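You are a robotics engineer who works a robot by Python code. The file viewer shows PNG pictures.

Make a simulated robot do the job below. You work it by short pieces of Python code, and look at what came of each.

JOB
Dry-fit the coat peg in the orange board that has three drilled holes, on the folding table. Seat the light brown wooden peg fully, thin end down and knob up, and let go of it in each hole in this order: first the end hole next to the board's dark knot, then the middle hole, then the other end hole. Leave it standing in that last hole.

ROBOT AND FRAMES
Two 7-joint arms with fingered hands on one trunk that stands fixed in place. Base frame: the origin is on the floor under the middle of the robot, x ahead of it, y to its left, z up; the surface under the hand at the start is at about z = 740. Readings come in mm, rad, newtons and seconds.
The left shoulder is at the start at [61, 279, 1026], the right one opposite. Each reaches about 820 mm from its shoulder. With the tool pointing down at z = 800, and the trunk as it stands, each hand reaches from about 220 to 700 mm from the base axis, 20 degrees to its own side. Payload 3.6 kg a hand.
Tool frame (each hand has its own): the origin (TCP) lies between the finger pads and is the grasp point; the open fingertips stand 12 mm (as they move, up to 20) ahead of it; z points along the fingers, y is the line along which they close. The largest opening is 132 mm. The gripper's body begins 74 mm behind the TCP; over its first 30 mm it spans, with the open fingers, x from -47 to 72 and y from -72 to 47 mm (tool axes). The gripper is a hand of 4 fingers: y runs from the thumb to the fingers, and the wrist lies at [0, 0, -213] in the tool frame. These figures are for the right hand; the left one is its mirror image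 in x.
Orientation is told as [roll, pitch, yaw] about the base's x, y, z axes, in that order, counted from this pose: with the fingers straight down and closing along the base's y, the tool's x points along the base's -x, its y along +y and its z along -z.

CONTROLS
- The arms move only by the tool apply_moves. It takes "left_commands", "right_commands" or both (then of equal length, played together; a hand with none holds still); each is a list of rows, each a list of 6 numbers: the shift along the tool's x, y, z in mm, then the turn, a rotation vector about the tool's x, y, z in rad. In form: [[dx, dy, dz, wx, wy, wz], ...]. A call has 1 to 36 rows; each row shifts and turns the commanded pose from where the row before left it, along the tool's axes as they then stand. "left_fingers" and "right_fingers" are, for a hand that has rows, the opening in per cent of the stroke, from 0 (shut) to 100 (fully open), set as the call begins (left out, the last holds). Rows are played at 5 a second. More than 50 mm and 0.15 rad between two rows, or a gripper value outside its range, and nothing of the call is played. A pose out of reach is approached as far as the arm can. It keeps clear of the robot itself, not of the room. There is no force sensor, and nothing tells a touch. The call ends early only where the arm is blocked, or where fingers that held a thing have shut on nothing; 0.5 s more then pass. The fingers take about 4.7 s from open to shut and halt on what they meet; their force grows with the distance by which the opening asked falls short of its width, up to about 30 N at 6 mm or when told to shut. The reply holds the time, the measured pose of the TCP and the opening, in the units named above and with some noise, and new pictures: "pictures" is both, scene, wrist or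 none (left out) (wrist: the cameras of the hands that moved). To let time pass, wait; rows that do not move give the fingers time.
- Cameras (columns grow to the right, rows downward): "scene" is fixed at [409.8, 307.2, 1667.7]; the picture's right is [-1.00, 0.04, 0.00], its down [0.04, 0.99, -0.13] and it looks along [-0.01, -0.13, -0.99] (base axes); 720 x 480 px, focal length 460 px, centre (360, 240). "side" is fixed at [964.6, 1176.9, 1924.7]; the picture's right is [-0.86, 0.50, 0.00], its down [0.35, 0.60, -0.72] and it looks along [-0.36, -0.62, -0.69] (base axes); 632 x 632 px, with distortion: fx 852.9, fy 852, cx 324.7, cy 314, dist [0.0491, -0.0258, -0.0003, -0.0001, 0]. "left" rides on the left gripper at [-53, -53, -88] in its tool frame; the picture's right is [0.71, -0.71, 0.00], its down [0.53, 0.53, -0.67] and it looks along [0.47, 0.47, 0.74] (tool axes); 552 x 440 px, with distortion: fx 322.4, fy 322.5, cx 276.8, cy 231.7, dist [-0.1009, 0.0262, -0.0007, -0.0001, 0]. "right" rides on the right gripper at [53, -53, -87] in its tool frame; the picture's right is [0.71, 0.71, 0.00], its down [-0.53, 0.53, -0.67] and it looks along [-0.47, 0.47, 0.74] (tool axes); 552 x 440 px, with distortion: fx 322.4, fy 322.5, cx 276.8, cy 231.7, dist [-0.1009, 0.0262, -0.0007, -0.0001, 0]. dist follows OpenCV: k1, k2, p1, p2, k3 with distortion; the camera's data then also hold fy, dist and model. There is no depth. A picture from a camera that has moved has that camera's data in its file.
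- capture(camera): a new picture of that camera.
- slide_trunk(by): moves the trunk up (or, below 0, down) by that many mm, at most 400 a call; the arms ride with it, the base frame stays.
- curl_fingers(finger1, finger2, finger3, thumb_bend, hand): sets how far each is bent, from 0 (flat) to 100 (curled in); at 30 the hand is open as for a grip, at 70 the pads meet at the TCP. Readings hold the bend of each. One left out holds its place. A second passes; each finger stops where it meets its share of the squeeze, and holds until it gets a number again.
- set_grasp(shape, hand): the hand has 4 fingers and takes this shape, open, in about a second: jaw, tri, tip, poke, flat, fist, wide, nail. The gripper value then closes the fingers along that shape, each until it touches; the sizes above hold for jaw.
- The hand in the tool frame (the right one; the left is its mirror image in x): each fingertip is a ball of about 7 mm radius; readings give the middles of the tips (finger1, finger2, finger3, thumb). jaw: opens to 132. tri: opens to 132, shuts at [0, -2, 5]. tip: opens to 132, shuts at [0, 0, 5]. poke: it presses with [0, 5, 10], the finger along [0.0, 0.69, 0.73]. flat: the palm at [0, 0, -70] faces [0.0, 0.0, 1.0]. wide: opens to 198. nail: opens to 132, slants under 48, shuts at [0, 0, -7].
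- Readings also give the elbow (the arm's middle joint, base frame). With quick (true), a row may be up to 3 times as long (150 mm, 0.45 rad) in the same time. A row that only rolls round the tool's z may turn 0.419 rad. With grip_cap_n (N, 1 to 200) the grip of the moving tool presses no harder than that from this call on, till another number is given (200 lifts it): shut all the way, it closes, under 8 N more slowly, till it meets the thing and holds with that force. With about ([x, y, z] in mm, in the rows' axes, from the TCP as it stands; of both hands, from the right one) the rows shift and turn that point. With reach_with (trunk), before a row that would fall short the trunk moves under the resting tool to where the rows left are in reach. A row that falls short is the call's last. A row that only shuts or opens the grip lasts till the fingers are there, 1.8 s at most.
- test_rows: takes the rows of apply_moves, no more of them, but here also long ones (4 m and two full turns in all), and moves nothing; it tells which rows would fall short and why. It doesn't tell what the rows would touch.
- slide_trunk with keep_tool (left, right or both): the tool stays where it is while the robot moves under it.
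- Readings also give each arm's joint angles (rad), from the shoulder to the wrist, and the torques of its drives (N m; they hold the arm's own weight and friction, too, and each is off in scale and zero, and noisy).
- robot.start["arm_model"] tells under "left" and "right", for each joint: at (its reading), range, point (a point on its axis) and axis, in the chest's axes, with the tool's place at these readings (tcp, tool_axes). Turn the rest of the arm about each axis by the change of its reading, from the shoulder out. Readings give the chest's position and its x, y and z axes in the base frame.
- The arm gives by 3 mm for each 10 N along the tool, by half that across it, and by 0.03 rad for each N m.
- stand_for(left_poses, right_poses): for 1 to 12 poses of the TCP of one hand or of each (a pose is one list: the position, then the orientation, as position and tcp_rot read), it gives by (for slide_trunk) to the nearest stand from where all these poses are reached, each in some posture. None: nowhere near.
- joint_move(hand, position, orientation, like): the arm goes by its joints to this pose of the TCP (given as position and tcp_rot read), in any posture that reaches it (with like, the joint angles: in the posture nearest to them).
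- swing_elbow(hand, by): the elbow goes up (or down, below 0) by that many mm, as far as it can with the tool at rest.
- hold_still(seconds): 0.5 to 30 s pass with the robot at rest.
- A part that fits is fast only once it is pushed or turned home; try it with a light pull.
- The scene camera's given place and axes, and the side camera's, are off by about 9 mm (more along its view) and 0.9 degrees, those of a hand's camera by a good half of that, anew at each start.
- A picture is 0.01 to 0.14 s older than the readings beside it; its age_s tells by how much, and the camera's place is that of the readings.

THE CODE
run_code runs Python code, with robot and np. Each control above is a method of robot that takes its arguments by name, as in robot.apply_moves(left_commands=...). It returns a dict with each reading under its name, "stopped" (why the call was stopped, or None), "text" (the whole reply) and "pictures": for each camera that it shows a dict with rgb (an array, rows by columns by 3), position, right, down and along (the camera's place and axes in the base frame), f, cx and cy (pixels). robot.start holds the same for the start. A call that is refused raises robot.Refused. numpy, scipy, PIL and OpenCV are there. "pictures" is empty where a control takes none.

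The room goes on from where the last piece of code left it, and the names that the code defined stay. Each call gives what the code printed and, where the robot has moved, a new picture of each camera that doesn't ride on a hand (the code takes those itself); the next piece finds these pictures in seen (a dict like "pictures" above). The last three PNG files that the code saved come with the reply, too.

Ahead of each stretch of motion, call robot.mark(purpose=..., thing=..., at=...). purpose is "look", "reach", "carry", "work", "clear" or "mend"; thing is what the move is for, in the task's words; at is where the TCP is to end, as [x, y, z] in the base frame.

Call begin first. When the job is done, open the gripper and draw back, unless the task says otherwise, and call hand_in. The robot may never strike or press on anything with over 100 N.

Request:
begin()

```text
The code runs in /workdir/runs/start0.
clock: 0.0
left_position: [323.8, 389.1, 1014.6]
left_tcp_rot: [0.0, 0.0, 0.003]
left_finger_gap: 132.1
left_shape: jaw
left_bend: [30.0, 30.0, 30.0, 30.0]
left_fingertips: [[-73.2, 0.2, 5.1], [-0.6, 72.9, 5.0], [72.7, 0.5, 5.4], [0.3, -72.8, 4.2]]
left_joint angles: [1.178, 1.731, -0.44, 2.101, -1.037, 1.939, -0.709]
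left_joint torques: [4.4, 4.88, 4.09, -2.3, -0.01, 0.02, -0.01]
left_elbow: [130.8, 570.8, 1109.2]
right_position: [418.1, 9.9, 1029.3]
right_tcp_rot: [0.0, 0.002, 0.001]
right_finger_gap: 131.9
right_shape: jaw
right_bend: [30.0, 30.0, 30.0, 30.0]
right_fingertips: [[72.4, 0.1, 5.2], [0.3, 72.1, 5.6], [-71.3, 0.0, 4.9], [0.9, -73.0, 4.9]]
right_joint angles: [1.878, 0.386, -0.869, 1.388, 1.726, -2.011, -0.096]
right_joint torques: [14.23, 4.97, 4.8, 0.1, 0.04, -0.1, -0.04]
right_elbow: [364.7, -245.1, 1118.4]
trunk travel left (down, up): [-293.0, 382.0]
chest position: [21.9, 1.0, 1015.0]
chest axes: [[0.9949, 0.0004, -0.1013], [-0.0004, 1.0, -0.0001], [0.1013, 0.0001, 0.9949]]
at 0 s; pictures: scene, side
```

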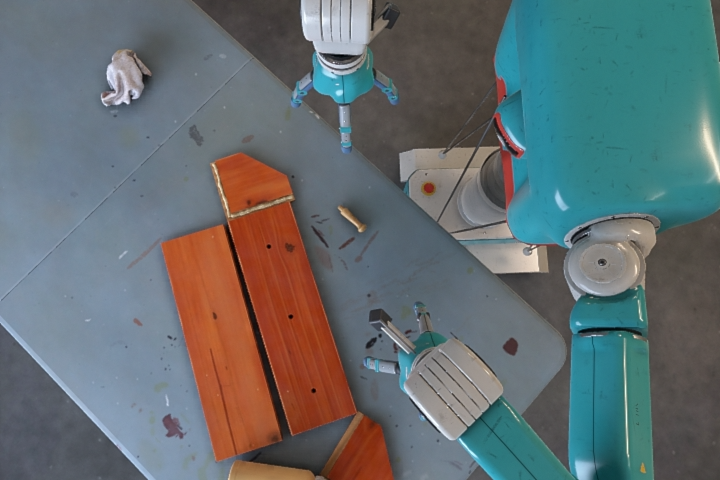

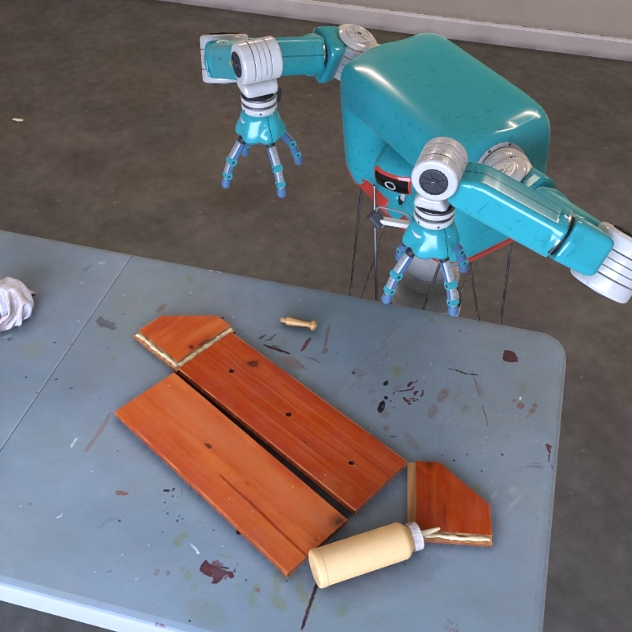

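```python
import cv2, json
from PIL import Image
print(robot.start.keys())
print(robot.start["arm_model"])
P={}
for c in ["scene","side","left","right"]:
    r=robot.capture(camera=c)
    p=r["pictures"][c]; P[c]=p
    print(c,{k:v for k,v in p.items() if k!="rgb"})
def crop(p,x0,y0,x1,y1,s,name):
    im=Image.fromarray(p["rgb"] if isinstance(p,dict) else p).crop((x0,y0,x1,y1)).resize(((x1-x0)*s,(y1-y0)*s),Image.BICUBIC); im.save(name)
Image.fromarray(np.hstack([P["left"]["rgb"],P["right"]["rgb"]])).save("hands.png")
crop(P["scene"],320,190,384,250,14,"a.png")
crop(P["side"],266,295,330,355,14,"b.png")
```

```text
dict_keys(['stopped', 'text', 'clock', 'left_position', 'left_tcp_rot', 'left_finger_gap', 'left_shape', 'left_bend', 'left_fingertips', 'left_joint angles', 'left_joint torques', 'left_elbow', 'right_position', 'right_tcp_rot', 'right_finger_gap', 'right_shape', 'right_bend', 'right_fingertips', 'right_joint angles', 'right_joint torques', 'right_elbow', 'trunk travel left (down, up)', 'chest position', 'chest axes', 'pictures', 'arm_model'])
{'left': {'at': [1.17827, 1.73119, -0.43947, 2.10103, -1.03707, 1.93836, -0.70948], 'range': [[-1.15192, 2.96706], [-0.40143, 2.56563], [-2.56563, 2.56563], [0.03491, 2.51327], [-2.86234, 2.86234], [-2.00713, 2.00713], [-3.00197, 3.00197]], 'point': [[19.0, 214.5, 1.4], [37.5, 278.9, 13.3], [49.5, 368.9, 36.0], [99.0, 571.5, 107.1], [165.5, 526.7, 161.1], [277.0, 388.2, 243.2], [282.6, 388.2, 188.5]], 'axis': [[0.0003, -0.9553, -0.2956], [0.3817, -0.2731, 0.883], [-0.1283, -0.9618, -0.242], [0.6659, 0.0972, -0.7397], [-0.5691, 0.7073, -0.4193], [0.7541, 0.6522, 0.0768], [-0.1015, 0.0002, 0.9948]], 'slides': [False, False, False, False, False, False, False], 'tcp': [298.6, 388.1, 31.4], 'tool_axes': [[-0.9948, -0.0011, -0.1015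], [-0.0011, 1.0, -0.0003], [0.1015, -0.0002, -0.9948]]}, 'right': {'at': [1.87797, 0.38502, -0.86935, 1.38666, 1.72665, -2.01062, -0.09617], 'range': [[-1.15192, 2.96706], [-0.40143, 2.56563], [-2.56563, 2.56563], [0.03491, 2.51327], [-2.86234, 2.86234], [-2.00713, 2.00713], [-3.00197, 3.00197]], 'point': [[19.0, -214.6, 1.4], [38.1, -274.9, 26.4], [127.0, -274.2, 55.8], [330.5, -245.8, 135.4], [362.3, -167.4, 182.2], [370.6, 9.0, 266.9], [376.2, 9.0, 212.2]], 'axis': [[-0.0003, -0.9554, 0.2955], [0.3032, -0.2816, -0.9104], [0.9495, 0.0079, 0.3137], [-0.284, -0.404, 0.8696], [0.0424, 0.9007, 0.4323], [0.9904, -0.095, 0.1007], [0.1012, 0.0, -0.9949]], 'slides': [False, False, False, False, False, False, False], 'tcp': [392.1, 9.0, 55.1], 'tool_axes': [[-0.9949, -0.001, -0.1012], [-0.0009, 1.0, -0.0001], [0.1012, 0.0, -0.9949]]}}
scene {'position': array([ 409.8,  307.2, 1667.7]), 'right': array([-0.9992,  0.041 ,  0.    ]), 'down': array([ 0.0407,  0.9907, -0.1302]), 'along': array([-0.0053, -0.1301, -0.9915]), 'f': 460.4, 'cx': 360.0, 'cy': 240.0, 'age_s': 0.108}
side {'position': array([ 964.6, 1176.9, 1924.7]), 'right': array([-0.8645,  0.5026,  0.    ]), 'down': array([ 0.3489,  0.6001, -0.7198]), 'along': array([-0.3618, -0.6222, -0.6942]), 'f': 852.9, 'cx': 324.7, 'cy': 314.0, 'fy': 852.0, 'dist': array([ 0.0491, -0.0258, -0.0003, -0.0001,  0.    ]), 'model': 'radial', 'age_s': 0.102}
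left {'position': array([ 377.3,  336.1, 1103.8]), 'right': array([-0.7059, -0.7083,  0.0025]), 'down': array([-0.5252,  0.5257,  0.6693]), 'along': array([-0.4753,  0.4711, -0.743 ]), 'f': 322.4, 'cx': 276.8, 'cy': 231.7, 'fy': 322.5, 'dist': array([-1.009e-01,  2.620e-02, -7.000e-04, -1.000e-04,  0.000e+00]), 'model': 'radial', 'age_s': 0.098}
right {'position': array([ 365.3,  -43.9, 1116.5]), 'right': array([-0.7074,  0.7068, -0.0011]), 'down': array([0.526 , 0.5275, 0.6671]), 'along': array([ 0.472 ,  0.4714, -0.7449]), 'f': 322.4, 'cx': 276.8, 'cy': 231.7, 'fy': 322.5, 'dist': array([-1.009e-01,  2.620e-02, -7.000e-04, -1.000e-04,  0.000e+00]), 'model': 'radial', 'age_s': 0.133}
at 0 s; pictures: hands.png, a.png, b.png
```

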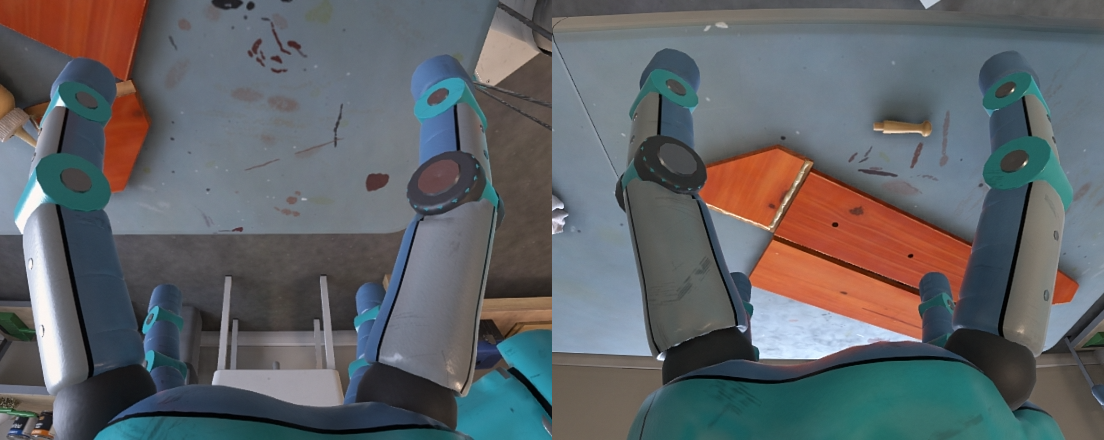

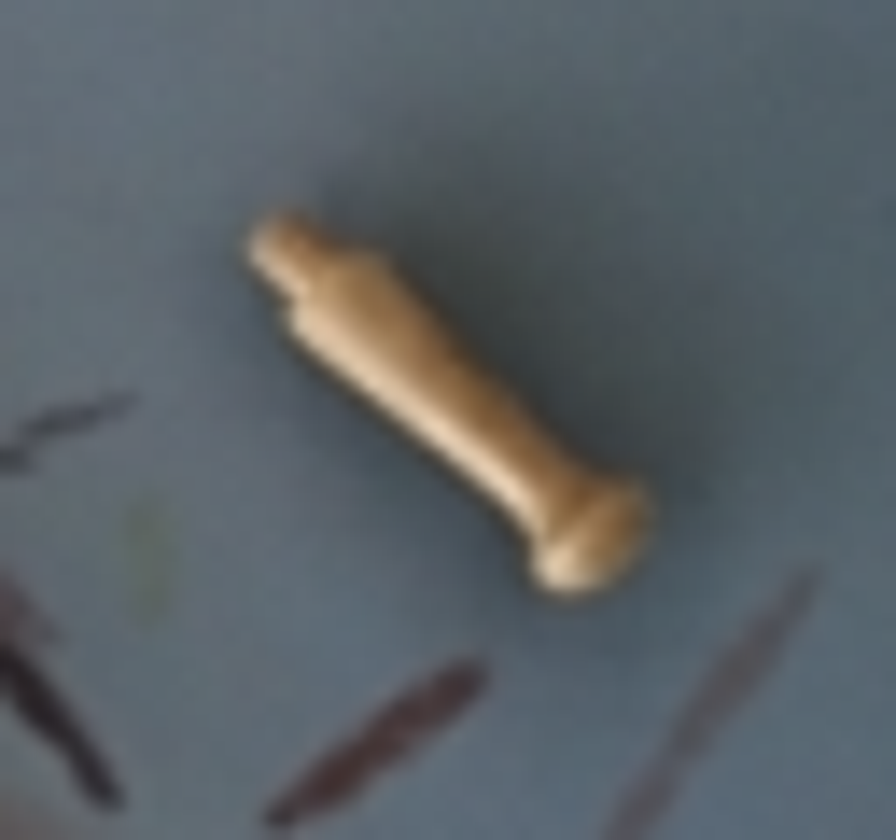

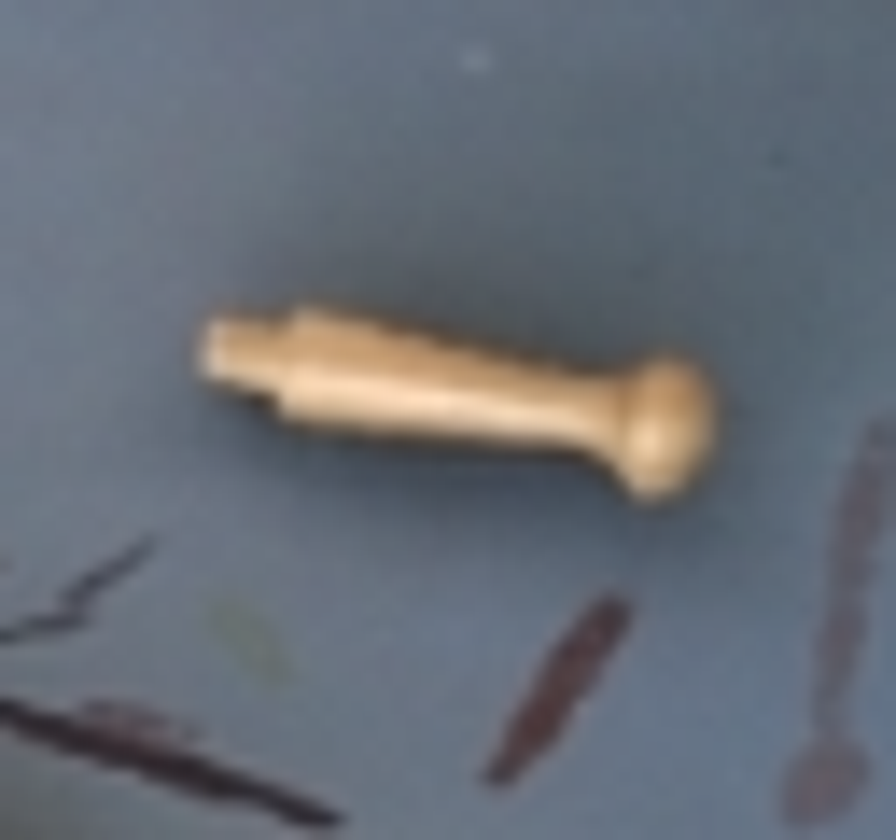

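```python
def cap(c,n=6):
    ims=[]; ps=[]
    for i in range(n):
        p=robot.capture(camera=c)["pictures"][c]; ims.append(p["rgb"].astype(float)); ps.append(p)
    q=dict(p); q["rgb"]=np.clip(np.mean(ims,0)+.5,0,255).astype(np.uint8)
    for k in ["position","right","down","along"]: q[k]=np.mean([x[k] for x in ps],0)
    return q
for c in ["scene","side","left","right"]: P[c]=cap(c)
P0=dict(P)
crop(P["right"],310,100,390,155,13,"a.png")
crop(P["right"],130,130,400,320,4,"b.png")
crop(P["scene"],190,130,400,450,4,"c.png")
print(robot.capture(camera="scene")["text"])
```

```text
taken
at 0 s; pictures: a.png, b.png, c.png
```

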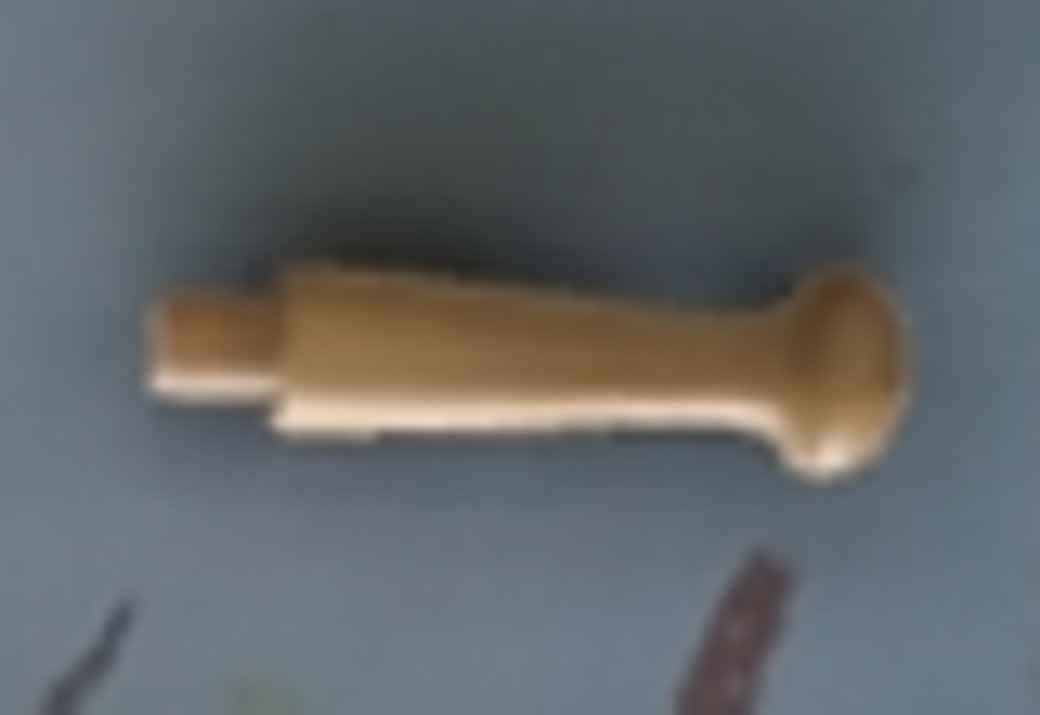

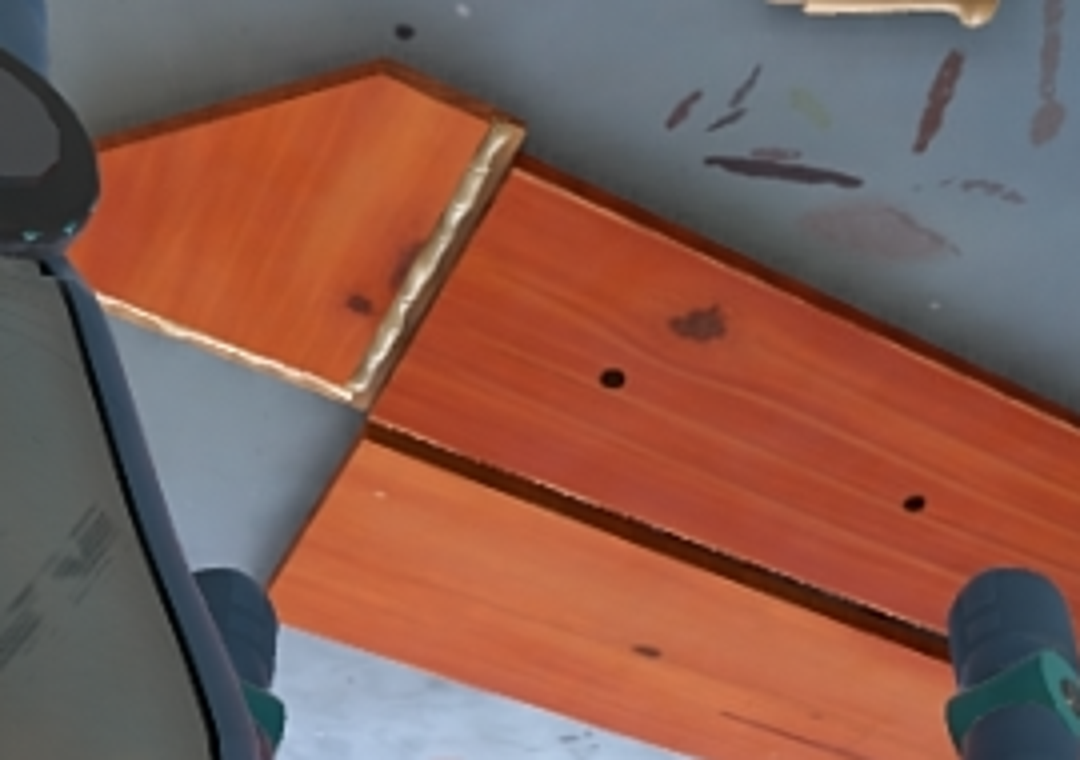

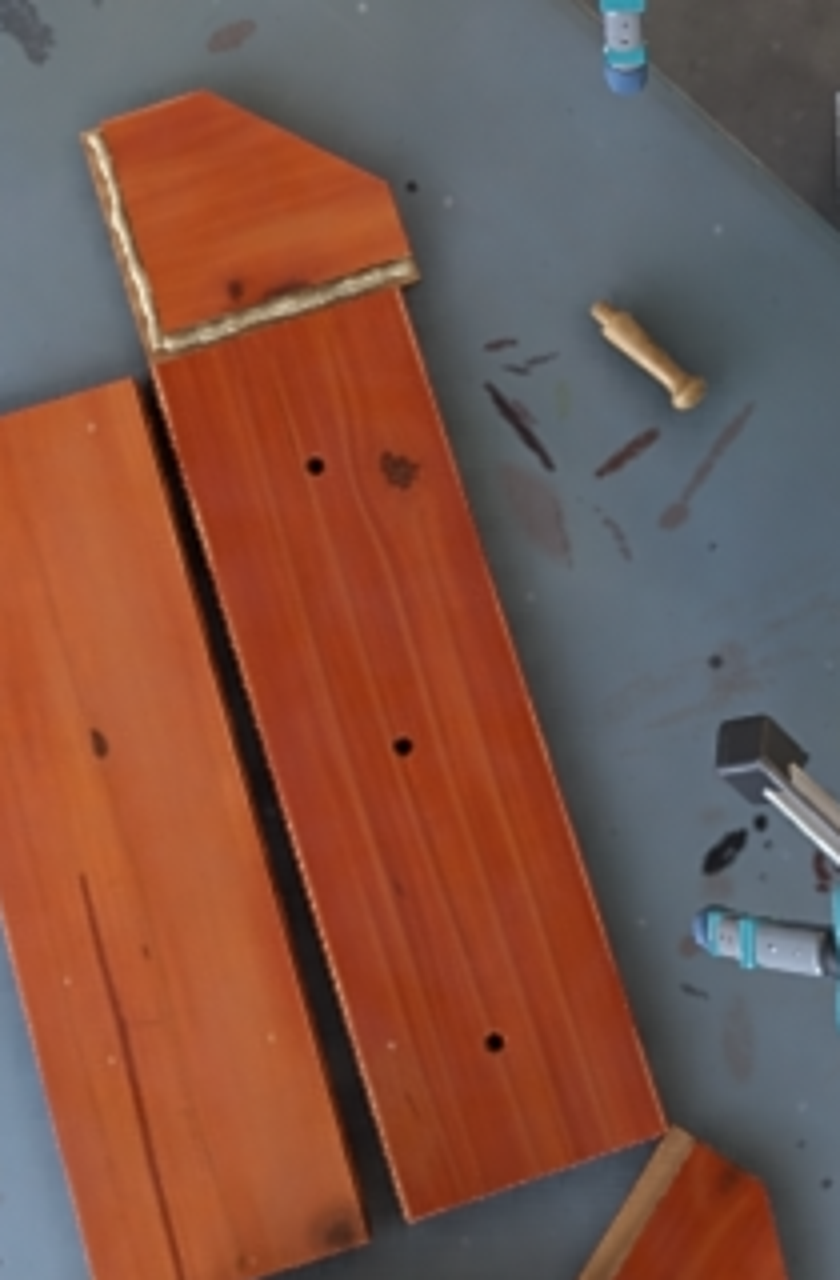

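```python
from scipy.spatial.transform import Rotation as Rot
from scipy.optimize import least_squares
def KD(p):
    return np.array([[p["f"],0,p["cx"]],[0,p.get("fy",p["f"]),p["cy"]],[0,0,1.]]), np.array(p.get("dist",np.zeros(5)),float)
def camR(p):
    M=np.array([p["right"],p["down"],p["along"]]).T
    u,s,vt=np.linalg.svd(M); return u@vt
def ray(p,uv):
    K,D=KD(p); n=cv2.undistortPointsIter(np.array([[uv]],float),K,D,None,None,(3,50,1e-9))[0,0]
    d=camR(p)@np.array([n[0],n[1],1]); return np.array(p["position"],float), d/np.linalg.norm(d)
def proj(p,X):
    K,D=KD(p); X=np.atleast_2d(X).astype(float); Y=(X-p["position"])@camR(p)
    return cv2.projectPoints(Y,np.zeros(3),np.zeros(3),K,D)[0][:,0]
def onz(p,uv,z):
    o,d=ray(p,uv); return o+d*(z-o[2])/d[2]
def tri(obs):
    A=np.zeros((3,3)); b=np.zeros(3)
    for p,uv in obs:
        o,d=ray(p,uv); M=np.eye(3)-np.outer(d,d); A+=M; b+=M@o
    X=np.linalg.solve(A,b); return X,[ (proj(p,X)[0]-uv).round(1) for p,uv in obs]
def blob(p,uv,r=6,dark=True):
    im=p["rgb"].astype(float)[...,0]; u,v=int(round(uv[0])),int(round(uv[1]))
    w=im[v-r:v+r+1,u-r:u+r+1]; bg=np.median(np.r_[w[0],w[-1],w[:,0],w[:,-1]])
    a=(bg-w) if dark else (w-bg); a=np.clip(a-0.2*a.max(),0,None)
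    yy,xx=np.mgrid[v-r:v+r+1,u-r:u+r+1]; return np.array([(a*xx).sum(),(a*yy).sum()])/a.sum()
np.set_printoptions(precision=3,suppress=True,linewidth=150)
F={"h1":{"scene":(268.5,246),"side":(231.5,371),"right":(282.5,224.3)},
"h2":{"scene":(290,316),"side":(288,414),"right":(358,255.5)},
"h3":{"scene":(313,390),"side":(351,463)}}
for k,f in F.items():
    for c in f: f[c]=blob(P[c],f[c])
    print(k,f,tri([(P[c],f[c]) for c in f]))
    for c in f: print("  ",c,onz(P[c],f[c],758))
pe={"tip":{"scene":(320+262/14-.5,190+228/14-.5),"side":(266+203/14-.5,295+348/14-.5),"right":(310+150/13-.5,100+345/13-.5)},
"top":{"scene":(320+618/14-.5,190+565/14-.5),"side":(266+715/14-.5,295+432/14-.5),"right":(310+908/13-.5,100+375/13-.5)}}
for k,f in pe.items():
    print(k,tri([(P[c],f[c]) for c in f]))
    for c in f: print("  ",c,onz(P[c],f[c],749))
crop(P["side"],120,280,440,520,4,"a.png")
```

```text
h1 {'scene': array([268.436, 246.084]), 'side': array([231.039, 370.57 ]), 'right': array([282.712, 224.225])} (array([582.896, 184.168, 758.428]), [array([ 2.2, -4.3]), array([1.5, 3.6]), array([-0.7,  4.7])])
   scene [587.427 192.565 758.   ]
   side [581.251 174.314 758.   ]
   right [575.987 178.677 758.   ]
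h2 {'scene': array([290.262, 316.22 ]), 'side': array([288.035, 414.001]), 'right': array([358.169, 255.476])} (array([542.338, 323.497, 755.455]), [array([ 2.5, -4.6]), array([0.2, 3.8]), array([0.7, 4.3])])
   scene [546.978 332.073 758.   ]
   side [539.447 317.63  758.   ]
   right [536.044 311.811 758.   ]
h3 {'scene': array([313.187, 390.245]), 'side': array([350.791, 462.487])} (array([504.492, 470.789, 773.145]), [array([0., 0.]), array([-0.1, -0. ])])
   scene [506.18  473.505 758.   ]
   side [498.356 461.556 758.   ]
tip (array([442.437, 107.922, 758.089]), [array([ 1.6, -4.3]), array([0.7, 2.8]), array([0.9, 4.9])])
   scene [446.235 114.767 749.   ]
   side [435.741  91.898 749.   ]
   right [441.126 106.197 749.   ]
top (array([392.548, 159.082, 759.497]), [array([ 2. , -4.5]), array([-0.7,  3.2]), array([2.6, 4.7])])
   scene [396.678 166.33  749.   ]
   side [381.74  142.769 749.   ]
   right [392.224 157.667 749.   ]
at 0 s; pictures: a.png
```

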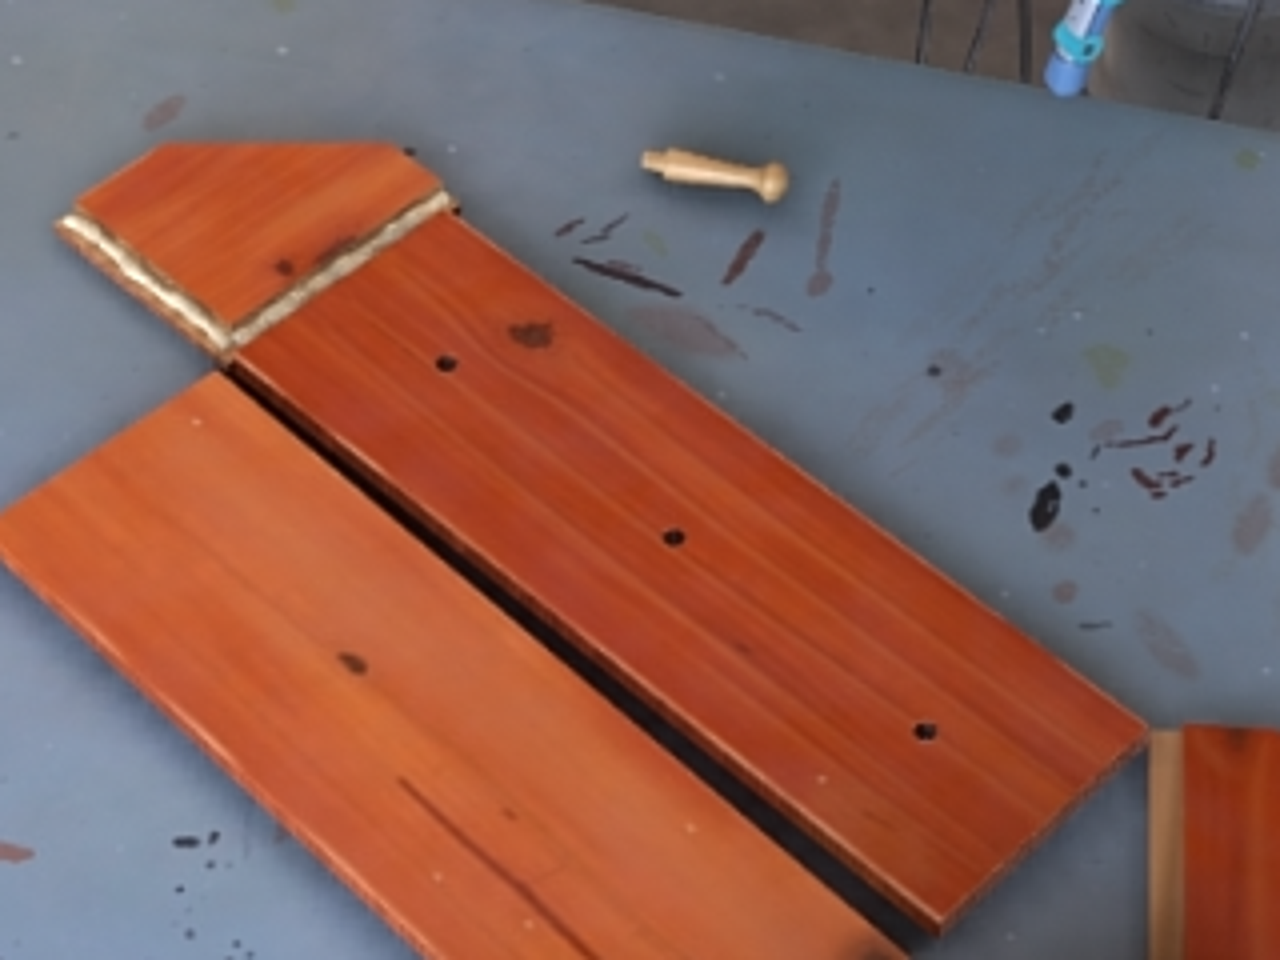

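```python
def ortho(p,z,x0=150,x1=750,y0=-50,y1=650,s=1.0):
    xs=np.arange(x1,x0,-1/s); ys=np.arange(y0,y1,1/s); X,Y=np.meshgrid(xs,ys)
    W=np.c_[X.ravel(),Y.ravel(),np.full(X.size,z)]
    C=(W-p["position"])@camR(p); K,D=KD(p)
    x=C[:,0]/C[:,2]; y=C[:,1]/C[:,2]; r2=x*x+y*y; k=1+D[0]*r2+D[1]*r2*r2
    u=K[0,0]*(x*k+2*D[2]*x*y+D[3]*(r2+2*x*x))+K[0,2]; v=K[1,1]*(y*k+D[2]*(r2+2*y*y)+2*D[3]*x*y)+K[1,2]
    bad=(C[:,2]<5)|(r2>2.2); u[bad]=-99
    return cv2.remap(p["rgb"],u.reshape(X.shape).astype(np.float32),v.reshape(X.shape).astype(np.float32),cv2.INTER_CUBIC)
O={c:ortho(P[c],740) for c in P}
Image.fromarray(np.vstack([np.hstack([O["scene"],O["side"]]),np.hstack([O["left"],O["right"]])])).save("a.png")
crop(P["side"],205,90,325,210,8,"b.png")
crop(P["side"],360,200,480,325,8,"c.png")
```

```text
at 0 s; pictures: a.png, b.png, c.png
```

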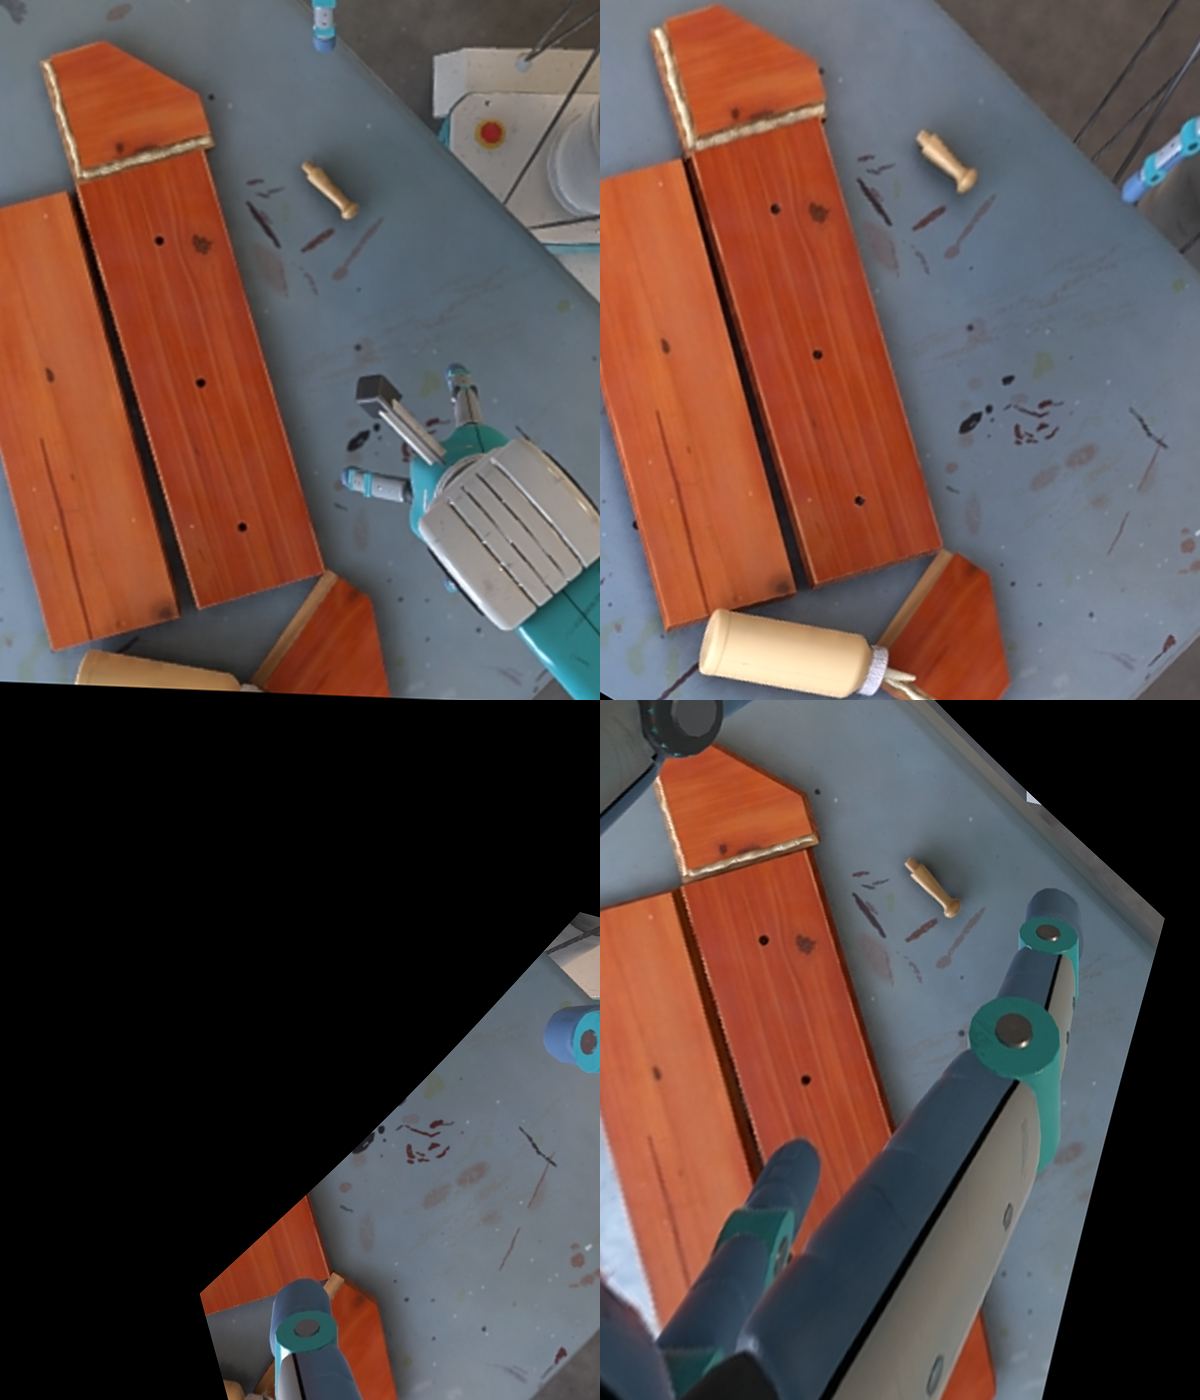

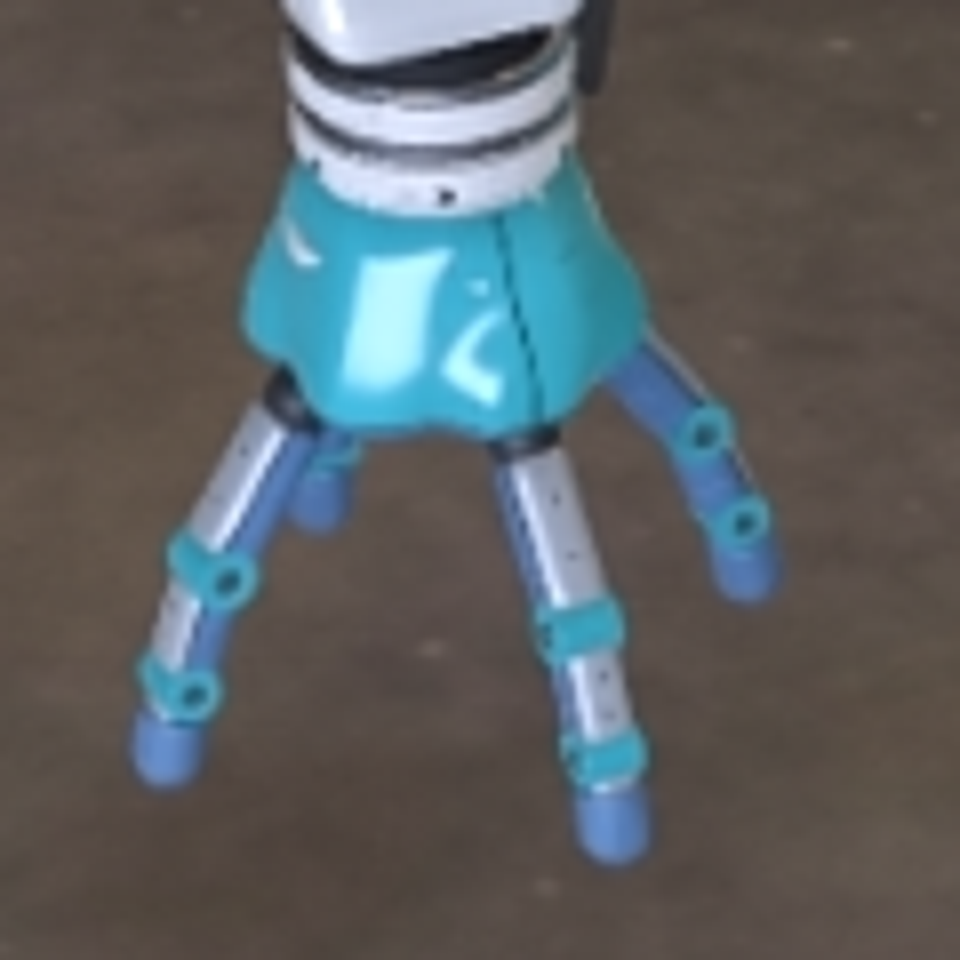

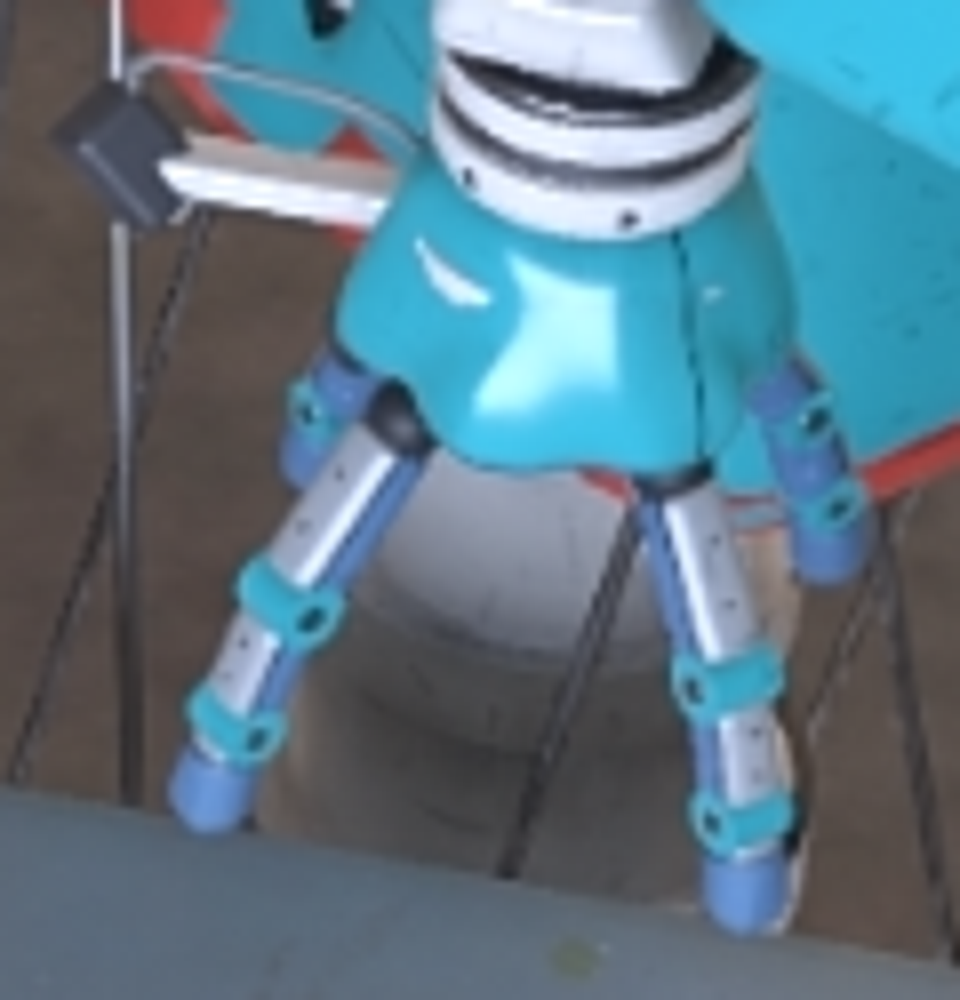

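```python
T0=np.diag([-1.,1,-1])
def Rof(rpy): return Rot.from_euler("xyz",rpy).as_matrix()@T0
def rpyof(R): return Rot.from_matrix(R@T0).as_euler("xyz")
S=robot.start
def tipsW(r,h): return np.array(r[h+"_position"])+np.array(r[h+"_fingertips"])@Rof(r[h+"_tcp_rot"]).T
for c in ["scene","side"]:
    for h in ["left","right"]: print(c,h,proj(P[c],tipsW(S,h)).round(1).tolist())
for h in ["left","right"]: print(h,proj(P[h],tipsW(S,h)).round(1).tolist())
print(robot.capture(camera="left").keys())
crop(P["scene"],280,60,410,165,8,"a.png")
crop(P["scene"],350,290,480,395,8,"b.png")
O={c:ortho(P[c],745,x0=0,x1=1000,y0=-200,y1=750,s=.7) for c in ["scene","side"]}
Image.fromarray(np.hstack([O["scene"],O["side"]])).save("c.png")
print([robot.capture(camera="left")["pictures"]["left"]["position"] for i in range(4)])
```

```text
scene left [[371.6, 359.6], [426.9, 411.4], [476.0, 355.1], [421.1, 304.4]]
scene right [[395.3, 94.9], [348.2, 144.2], [297.6, 98.8], [344.8, 50.2]]
side left [[385.6, 306.4], [451.2, 318.0], [461.1, 275.4], [398.6, 264.1]]
side right [[296.8, 168.7], [280.7, 201.0], [226.1, 191.8], [244.2, 160.3]]
left [[92.0, 70.2], [170.1, 295.4], [381.3, 295.0], [461.0, 71.7]]
right [[463.9, 75.1], [384.5, 298.1], [173.6, 298.6], [94.3, 70.8]]
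dict_keys(['stopped', 'text', 'taken', 'pictures'])
[array([ 377.3,  336.1, 1103.8]), array([ 377.3,  336.1, 1103.8]), array([ 377.3,  336.1, 1103.8]), array([ 377.3,  336.1, 1103.8])]
at 0 s; pictures: a.png, b.png, c.png
```

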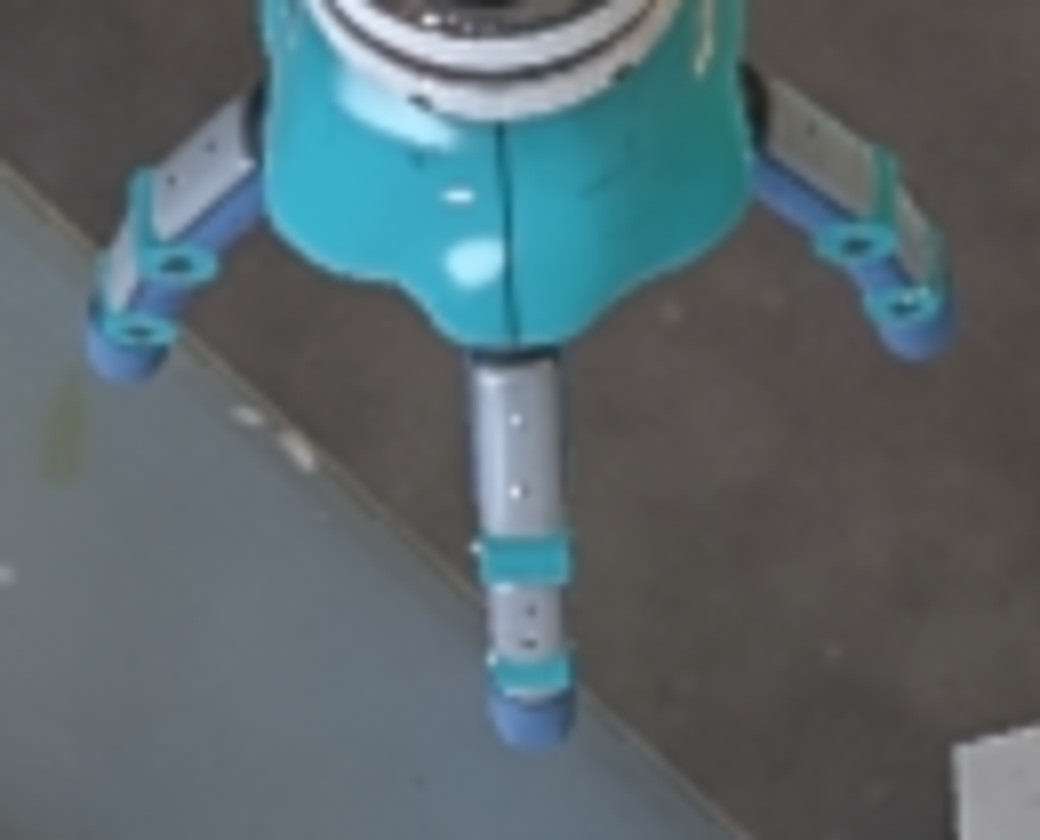

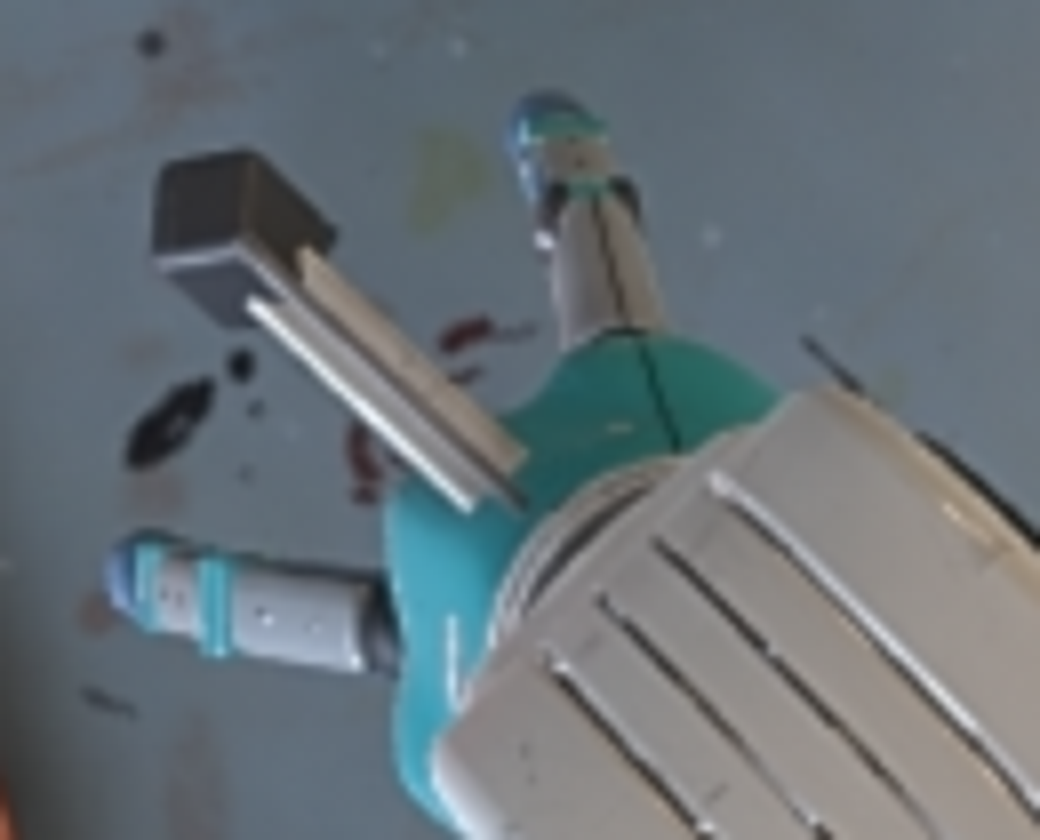

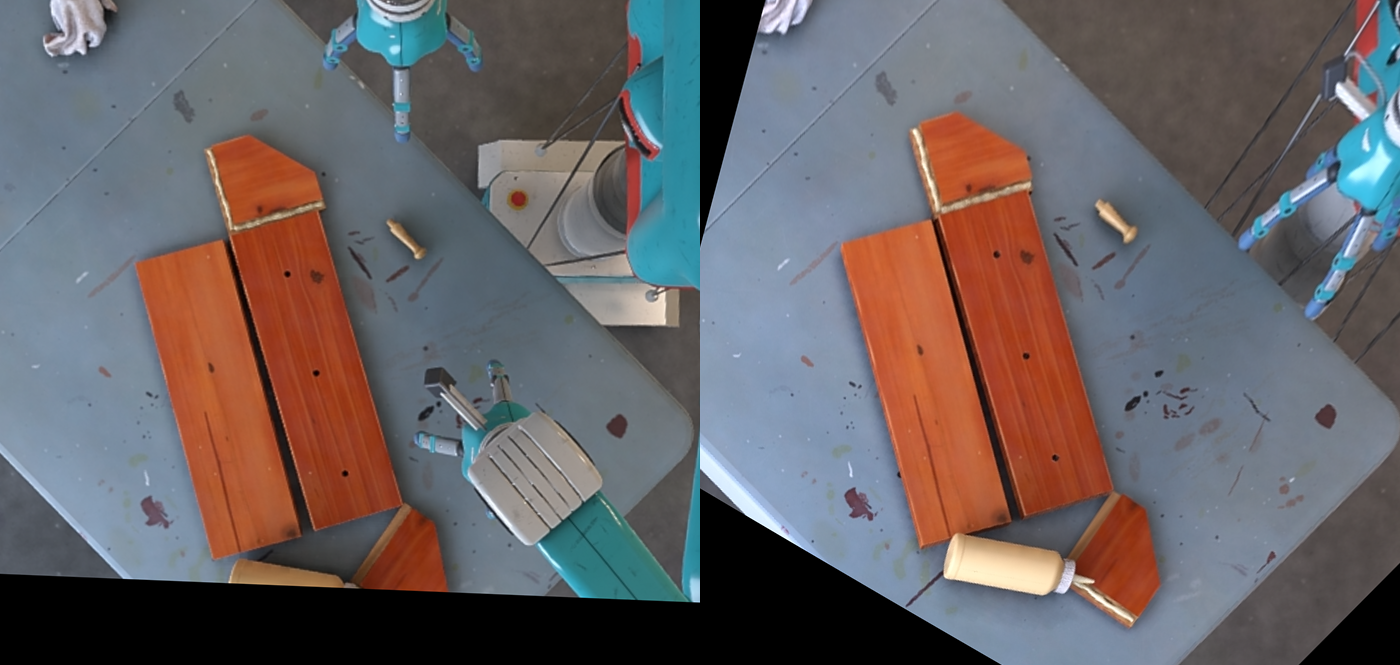

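```python
CAMS=["scene","side","left","right"]
CORR={c:np.zeros(6) for c in CAMS}; Z={"t":742.,"b":760.}
def fix(p,c,corr=None):
    k=CORR[c] if corr is None else corr
    R=camR(p); q=dict(p); q["position"]=np.array(p["position"])+R@k[:3]; R2=R@Rot.from_rotvec(k[3:]).as_matrix()
    q["right"],q["down"],q["along"]=R2.T; return q
V={c+"0":(c,P0[c]) for c in CAMS}   # views
KN=[]  # known 3D: (view,X,uv,sigma)
tl,tr=tipsW(S,"left"),tipsW(S,"right")
for X,uv in [(tr[0],(394.1,99.8)),(tr[1],(346,148.3)),(tr[2],(295.4,102.4)),(tl[0],(367.6,361)),(tl[3],(417.6,305.8))]: KN.append(("scene0",X,np.array(uv),.7))
for X,uv in zip(list(tr)+list(tl),[(297.9,160.5),(281.3,193.3),(225.3,183.6),(244.3,152),(385.6,298.8),(452.4,311.4),(463,268),(398.9,256.4)]): KN.append(("side0",X,np.array(uv),.7))
PT={}; OB={}  # name -> [xy,plane]; (view,name)->uv
for k,f in F.items():
    PT[k]=[onz(P0["scene"],f["scene"],760)[:2],"b"]
    for c in f: OB[(c+"0",k)]=f[c]
VN={}
def view(v):
    c,p=V[v]; q=fix(p,c); 
    return fix(q,c,VN[v]) if v in VN else q
def BA(verbose=True,sp=.35,sr=.0012):
    names=[n for n in PT if sum((v,n) in OB for v in V)>=2]; ix={n:i for i,n in enumerate(names)}
    hv=[v for v in V if V[v][0] in("left","right")]
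    x0=np.r_[np.concatenate([CORR[c] for c in CAMS]),Z["t"],Z["b"],np.concatenate([VN.get(v,np.zeros(6)) for v in hv]),np.concatenate([PT[n][0] for n in names])]
    o=26+6*len(hv); isb=np.array([PT[n][1]=="b" for n in names])
    per={v:([ix[n] for n in names if (v,n) in OB],np.array([OB[(v,n)] for n in names if (v,n) in OB])) for v in V}
    def res(x,split=False):
        X=np.c_[x[o:].reshape(-1,2),np.where(isb,x[25],x[24])]; out={}; 
        for v,(c,p) in V.items():
            i=CAMS.index(c); q=fix(p,c,x[6*i:6*i+6])
            if v in hv: j=26+6*hv.index(v); q=fix(q,c,x[j:j+6])
            if len(per[v][0]):
                e=(proj(q,X[per[v][0]])-per[v][1])/.25; n=np.linalg.norm(e,axis=1,keepdims=True)+1e-9
                out[v]=(e*np.sqrt(4*np.log1p(n*n/4))/n).ravel()
            k=[(proj(q,Xk)[0]-uv)/s for vv,Xk,uv,s in KN if vv==v]
            if k: out[v+"k"]=np.ravel(k)
        out["prior"]=np.r_[x[:12]/np.tile([6,6,9,.01,.01,.01],2),x[12:24]/np.tile([3,3,5,.006,.006,.006],2),(x[24]-740)/8,x[26:o]/np.tile([sp]*3+[sr]*3,len(hv))]
        return out if split else np.concatenate(list(out.values()))
    s=least_squares(res,x0,x_scale="jac",max_nfev=30); x=s.x
    for i,c in enumerate(CAMS): CORR[c]=x[6*i:6*i+6]
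    Z["t"],Z["b"]=x[24],x[25]
    for j,v in enumerate(hv): VN[v]=x[26+6*j:32+6*j]
    for n in names: PT[n][0]=x[o+2*ix[n]:o+2*ix[n]+2]
    sd=np.sqrt(np.diag(np.linalg.pinv(s.jac.T@s.jac)))
    if verbose:
        print({k:(len(e)//2,round(float(np.sqrt((e**2).mean())),2)) for k,e in res(x,True).items()})
        for i,c in enumerate(CAMS): print(c,CORR[c][:3],CORR[c][3:]*1000,"sd",sd[6*i:6*i+3],sd[6*i+3:6*i+6]*1000)
        print(Z,sd[24:26]); print({n:(PT[n][0],sd[o+2*ix[n]:o+2*ix[n]+2]) for n in["h1","h2","h3"]})
BA()
def patch(q,xy,z,r,s):
    g=np.arange(-r,r+1)*s; X,Y=np.meshgrid(xy[0]+g,xy[1]+g); W=np.c_[X.ravel(),Y.ravel(),np.full(X.size,z)]
    C=(W-q["position"])@camR(q)
    if (C[:,2]<10).any() or (np.hypot(C[:,0],C[:,1])/C[:,2]>1.5).any(): return None
    uv=proj(q,W); h,w=q["rgb"].shape[:2]
    if uv.min()<0 or uv[:,0].max()>w-1 or uv[:,1].max()>h-1: return None
    g=q["rgb"].astype(np.float32).mean(2)
    return cv2.remap(g,uv[:,0].reshape(X.shape).astype(np.float32),uv[:,1].reshape(X.shape).astype(np.float32),cv2.INTER_CUBIC)
# features from side ortho
q=view("side0"); o=ortho(q,Z["t"],0,1000,-200,750); g=o.astype(np.float32).mean(2)
dog=np.abs(cv2.GaussianBlur(g,(0,0),2)-cv2.GaussianBlur(g,(0,0),6))
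of=o.astype(int); tab=((of[...,2]>of[...,0]+8)&(of[...,2]>85)&(of[...,2]-of[...,0]<50)).astype(np.float32)
ok=cv2.blur(tab,(61,61))>.86
cs=cv2.goodFeaturesToTrack(cv2.GaussianBlur(g,(0,0),1.5),90,.01,18,mask=ok.astype(np.uint8),blockSize=9)[:,0]
REF={}
for i,(u,v) in enumerate(cs):
    n="t%d"%i; PT[n]=[np.array([1000.-u,-200.+v]),"t"]; OB[("side0",n)]=proj(q,[1000-u,-200+v,Z["t"]])[0]; REF[n]="side0"
def match(v,search=14,thr=.85,r=11):
    q=view(v); cnt=0
    for n,rv in REF.items():
        if rv==v: continue
        z=Z[PT[n][1]]; qr=view(rv); xy=onz(qr,OB[(rv,n)],z)[:2]
        a=patch(qr,xy,z,2*r,.5); b=patch(q,xy,z,2*(r+search),.5); OB.pop((v,n),None)
        if a is None or b is None: continue
        a=cv2.GaussianBlur(a,(0,0),1); b=cv2.GaussianBlur(b,(0,0),2 if V[v][0] in("left","right") else 1)
        m=cv2.matchTemplate(b,a,cv2.TM_CCOEFF_NORMED); j,i=np.unravel_index(m.argmax(),m.shape)
        if m.max()<thr or min(i,j)<1 or max(i,j)>m.shape[0]-2: continue
        di=.5*(m[j,i-1]-m[j,i+1])/(m[j,i-1]-2*m[j,i]+m[j,i+1]); dj=.5*(m[j-1,i]-m[j+1,i])/(m[j-1,i]-2*m[j,i]+m[j+1,i])
        OB[(v,n)]=proj(q,[xy[0]+(i+di-2*search)*.5,xy[1]+(j+dj-2*search)*.5,z])[0]; cnt+=1
    return cnt
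print([match(v,10,.9) for v in V]); BA()
print([match(v,3) for v in V]); BA()
```

```text
{'scene0': (3, 0.27), 'scene0k': (5, 0.94), 'side0': (3, 0.4), 'side0k': (8, 0.65), 'right0': (2, 0.53), 'prior': (18, 0.54)}
scene [ 4.155  2.794 -5.677] [ 9.69  -0.426 -4.212] sd [2.929 3.51  1.607] [4.898 4.199 2.073]
side [-0.794  4.205  8.222] [-5.685  0.589 -4.603] sd [4.721 4.622 3.944] [3.263 3.276 2.321]
left [-0. -0. -0.] [-0. -0. -0.] sd [3. 3. 5.] [6. 6. 6.]
right [ -1.814   2.639 -10.114] [-7.092  0.981  0.578] sd [2.186 2.406 2.974] [4.739 4.314 4.158]
{'t': np.float64(740.0), 'b': np.float64(752.4762185692674)} [8.    2.118]
{'h1': (array([585.768, 186.775]), array([1.117, 1.432])), 'h2': (array([543.959, 327.632]), array([1.151, 1.304])), 'h3': (array([502.121, 470.158]), array([1.236, 1.288]))}
[50, 0, 17, 9]
{'scene0': (53, 0.39), 'scene0k': (5, 1.0), 'side0': (65, 0.2), 'side0k': (8, 0.78), 'left0': (17, 0.25), 'right0': (11, 0.23), 'prior': (18, 0.73)}
scene [ 3.448  1.972 -4.35 ] [ 8.386  0.763 -5.025] sd [1.044 1.27  1.172] [1.644 1.247 1.577]
side [-6.868  5.871  3.982] [-4.797  4.861 -6.824] sd [2.228 1.273 2.528] [0.825 1.447 1.159]
left [ 4.369 -1.173 -6.699] [-1.312  0.407  5.935] sd [1.528 1.634 0.84 ] [3.504 3.29  2.44 ]
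right [ -2.668   2.832 -12.938] [-4.621  2.718  3.081] sd [1.088 1.788 1.195] [3.597 2.308 2.127]
{'t': np.float64(738.7682710778084), 'b': np.float64(751.1805090864965)} [1.085 1.115]
{'h1': (array([585.427, 186.892]), array([0.612, 0.793])), 'h2': (array([543.493, 328.178]), array([0.621, 0.729])), 'h3': (array([501.616, 470.63 ]), array([0.739, 0.768]))}
[51, 0, 20, 11]
{'scene0': (54, 0.16), 'scene0k': (5, 1.0), 'side0': (67, 0.16), 'side0k': (8, 0.77), 'left0': (20, 0.2), 'right0': (13, 0.27), 'prior': (18, 0.74)}
scene [ 3.346  2.274 -4.284] [ 8.837  0.897 -5.144] sd [0.998 1.225 1.167] [1.583 1.18  1.567]
side [-6.376  6.121  4.257] [-4.609  4.542 -6.808] sd [2.206 1.225 2.515] [0.79  1.427 1.15 ]
left [ 4.453 -1.448 -6.783] [-1.709  0.387  6.364] sd [1.424 1.471 0.787] [3.167 3.044 2.402]
right [ -2.48    2.9   -13.495] [-4.256  1.837  3.245] sd [0.886 1.319 0.901] [2.098 1.912 1.827]
{'t': np.float64(738.7112262843875), 'b': np.float64(751.103049209824)} [1.069 1.08 ]
{'h1': (array([585.446, 186.707]), array([0.602, 0.769])), 'h2': (array([543.489, 328.04 ]), array([0.617, 0.71 ])), 'h3': (array([501.53 , 470.508]), array([0.734, 0.761]))}
at 0 s; pictures: none, as the robot has not moved
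```

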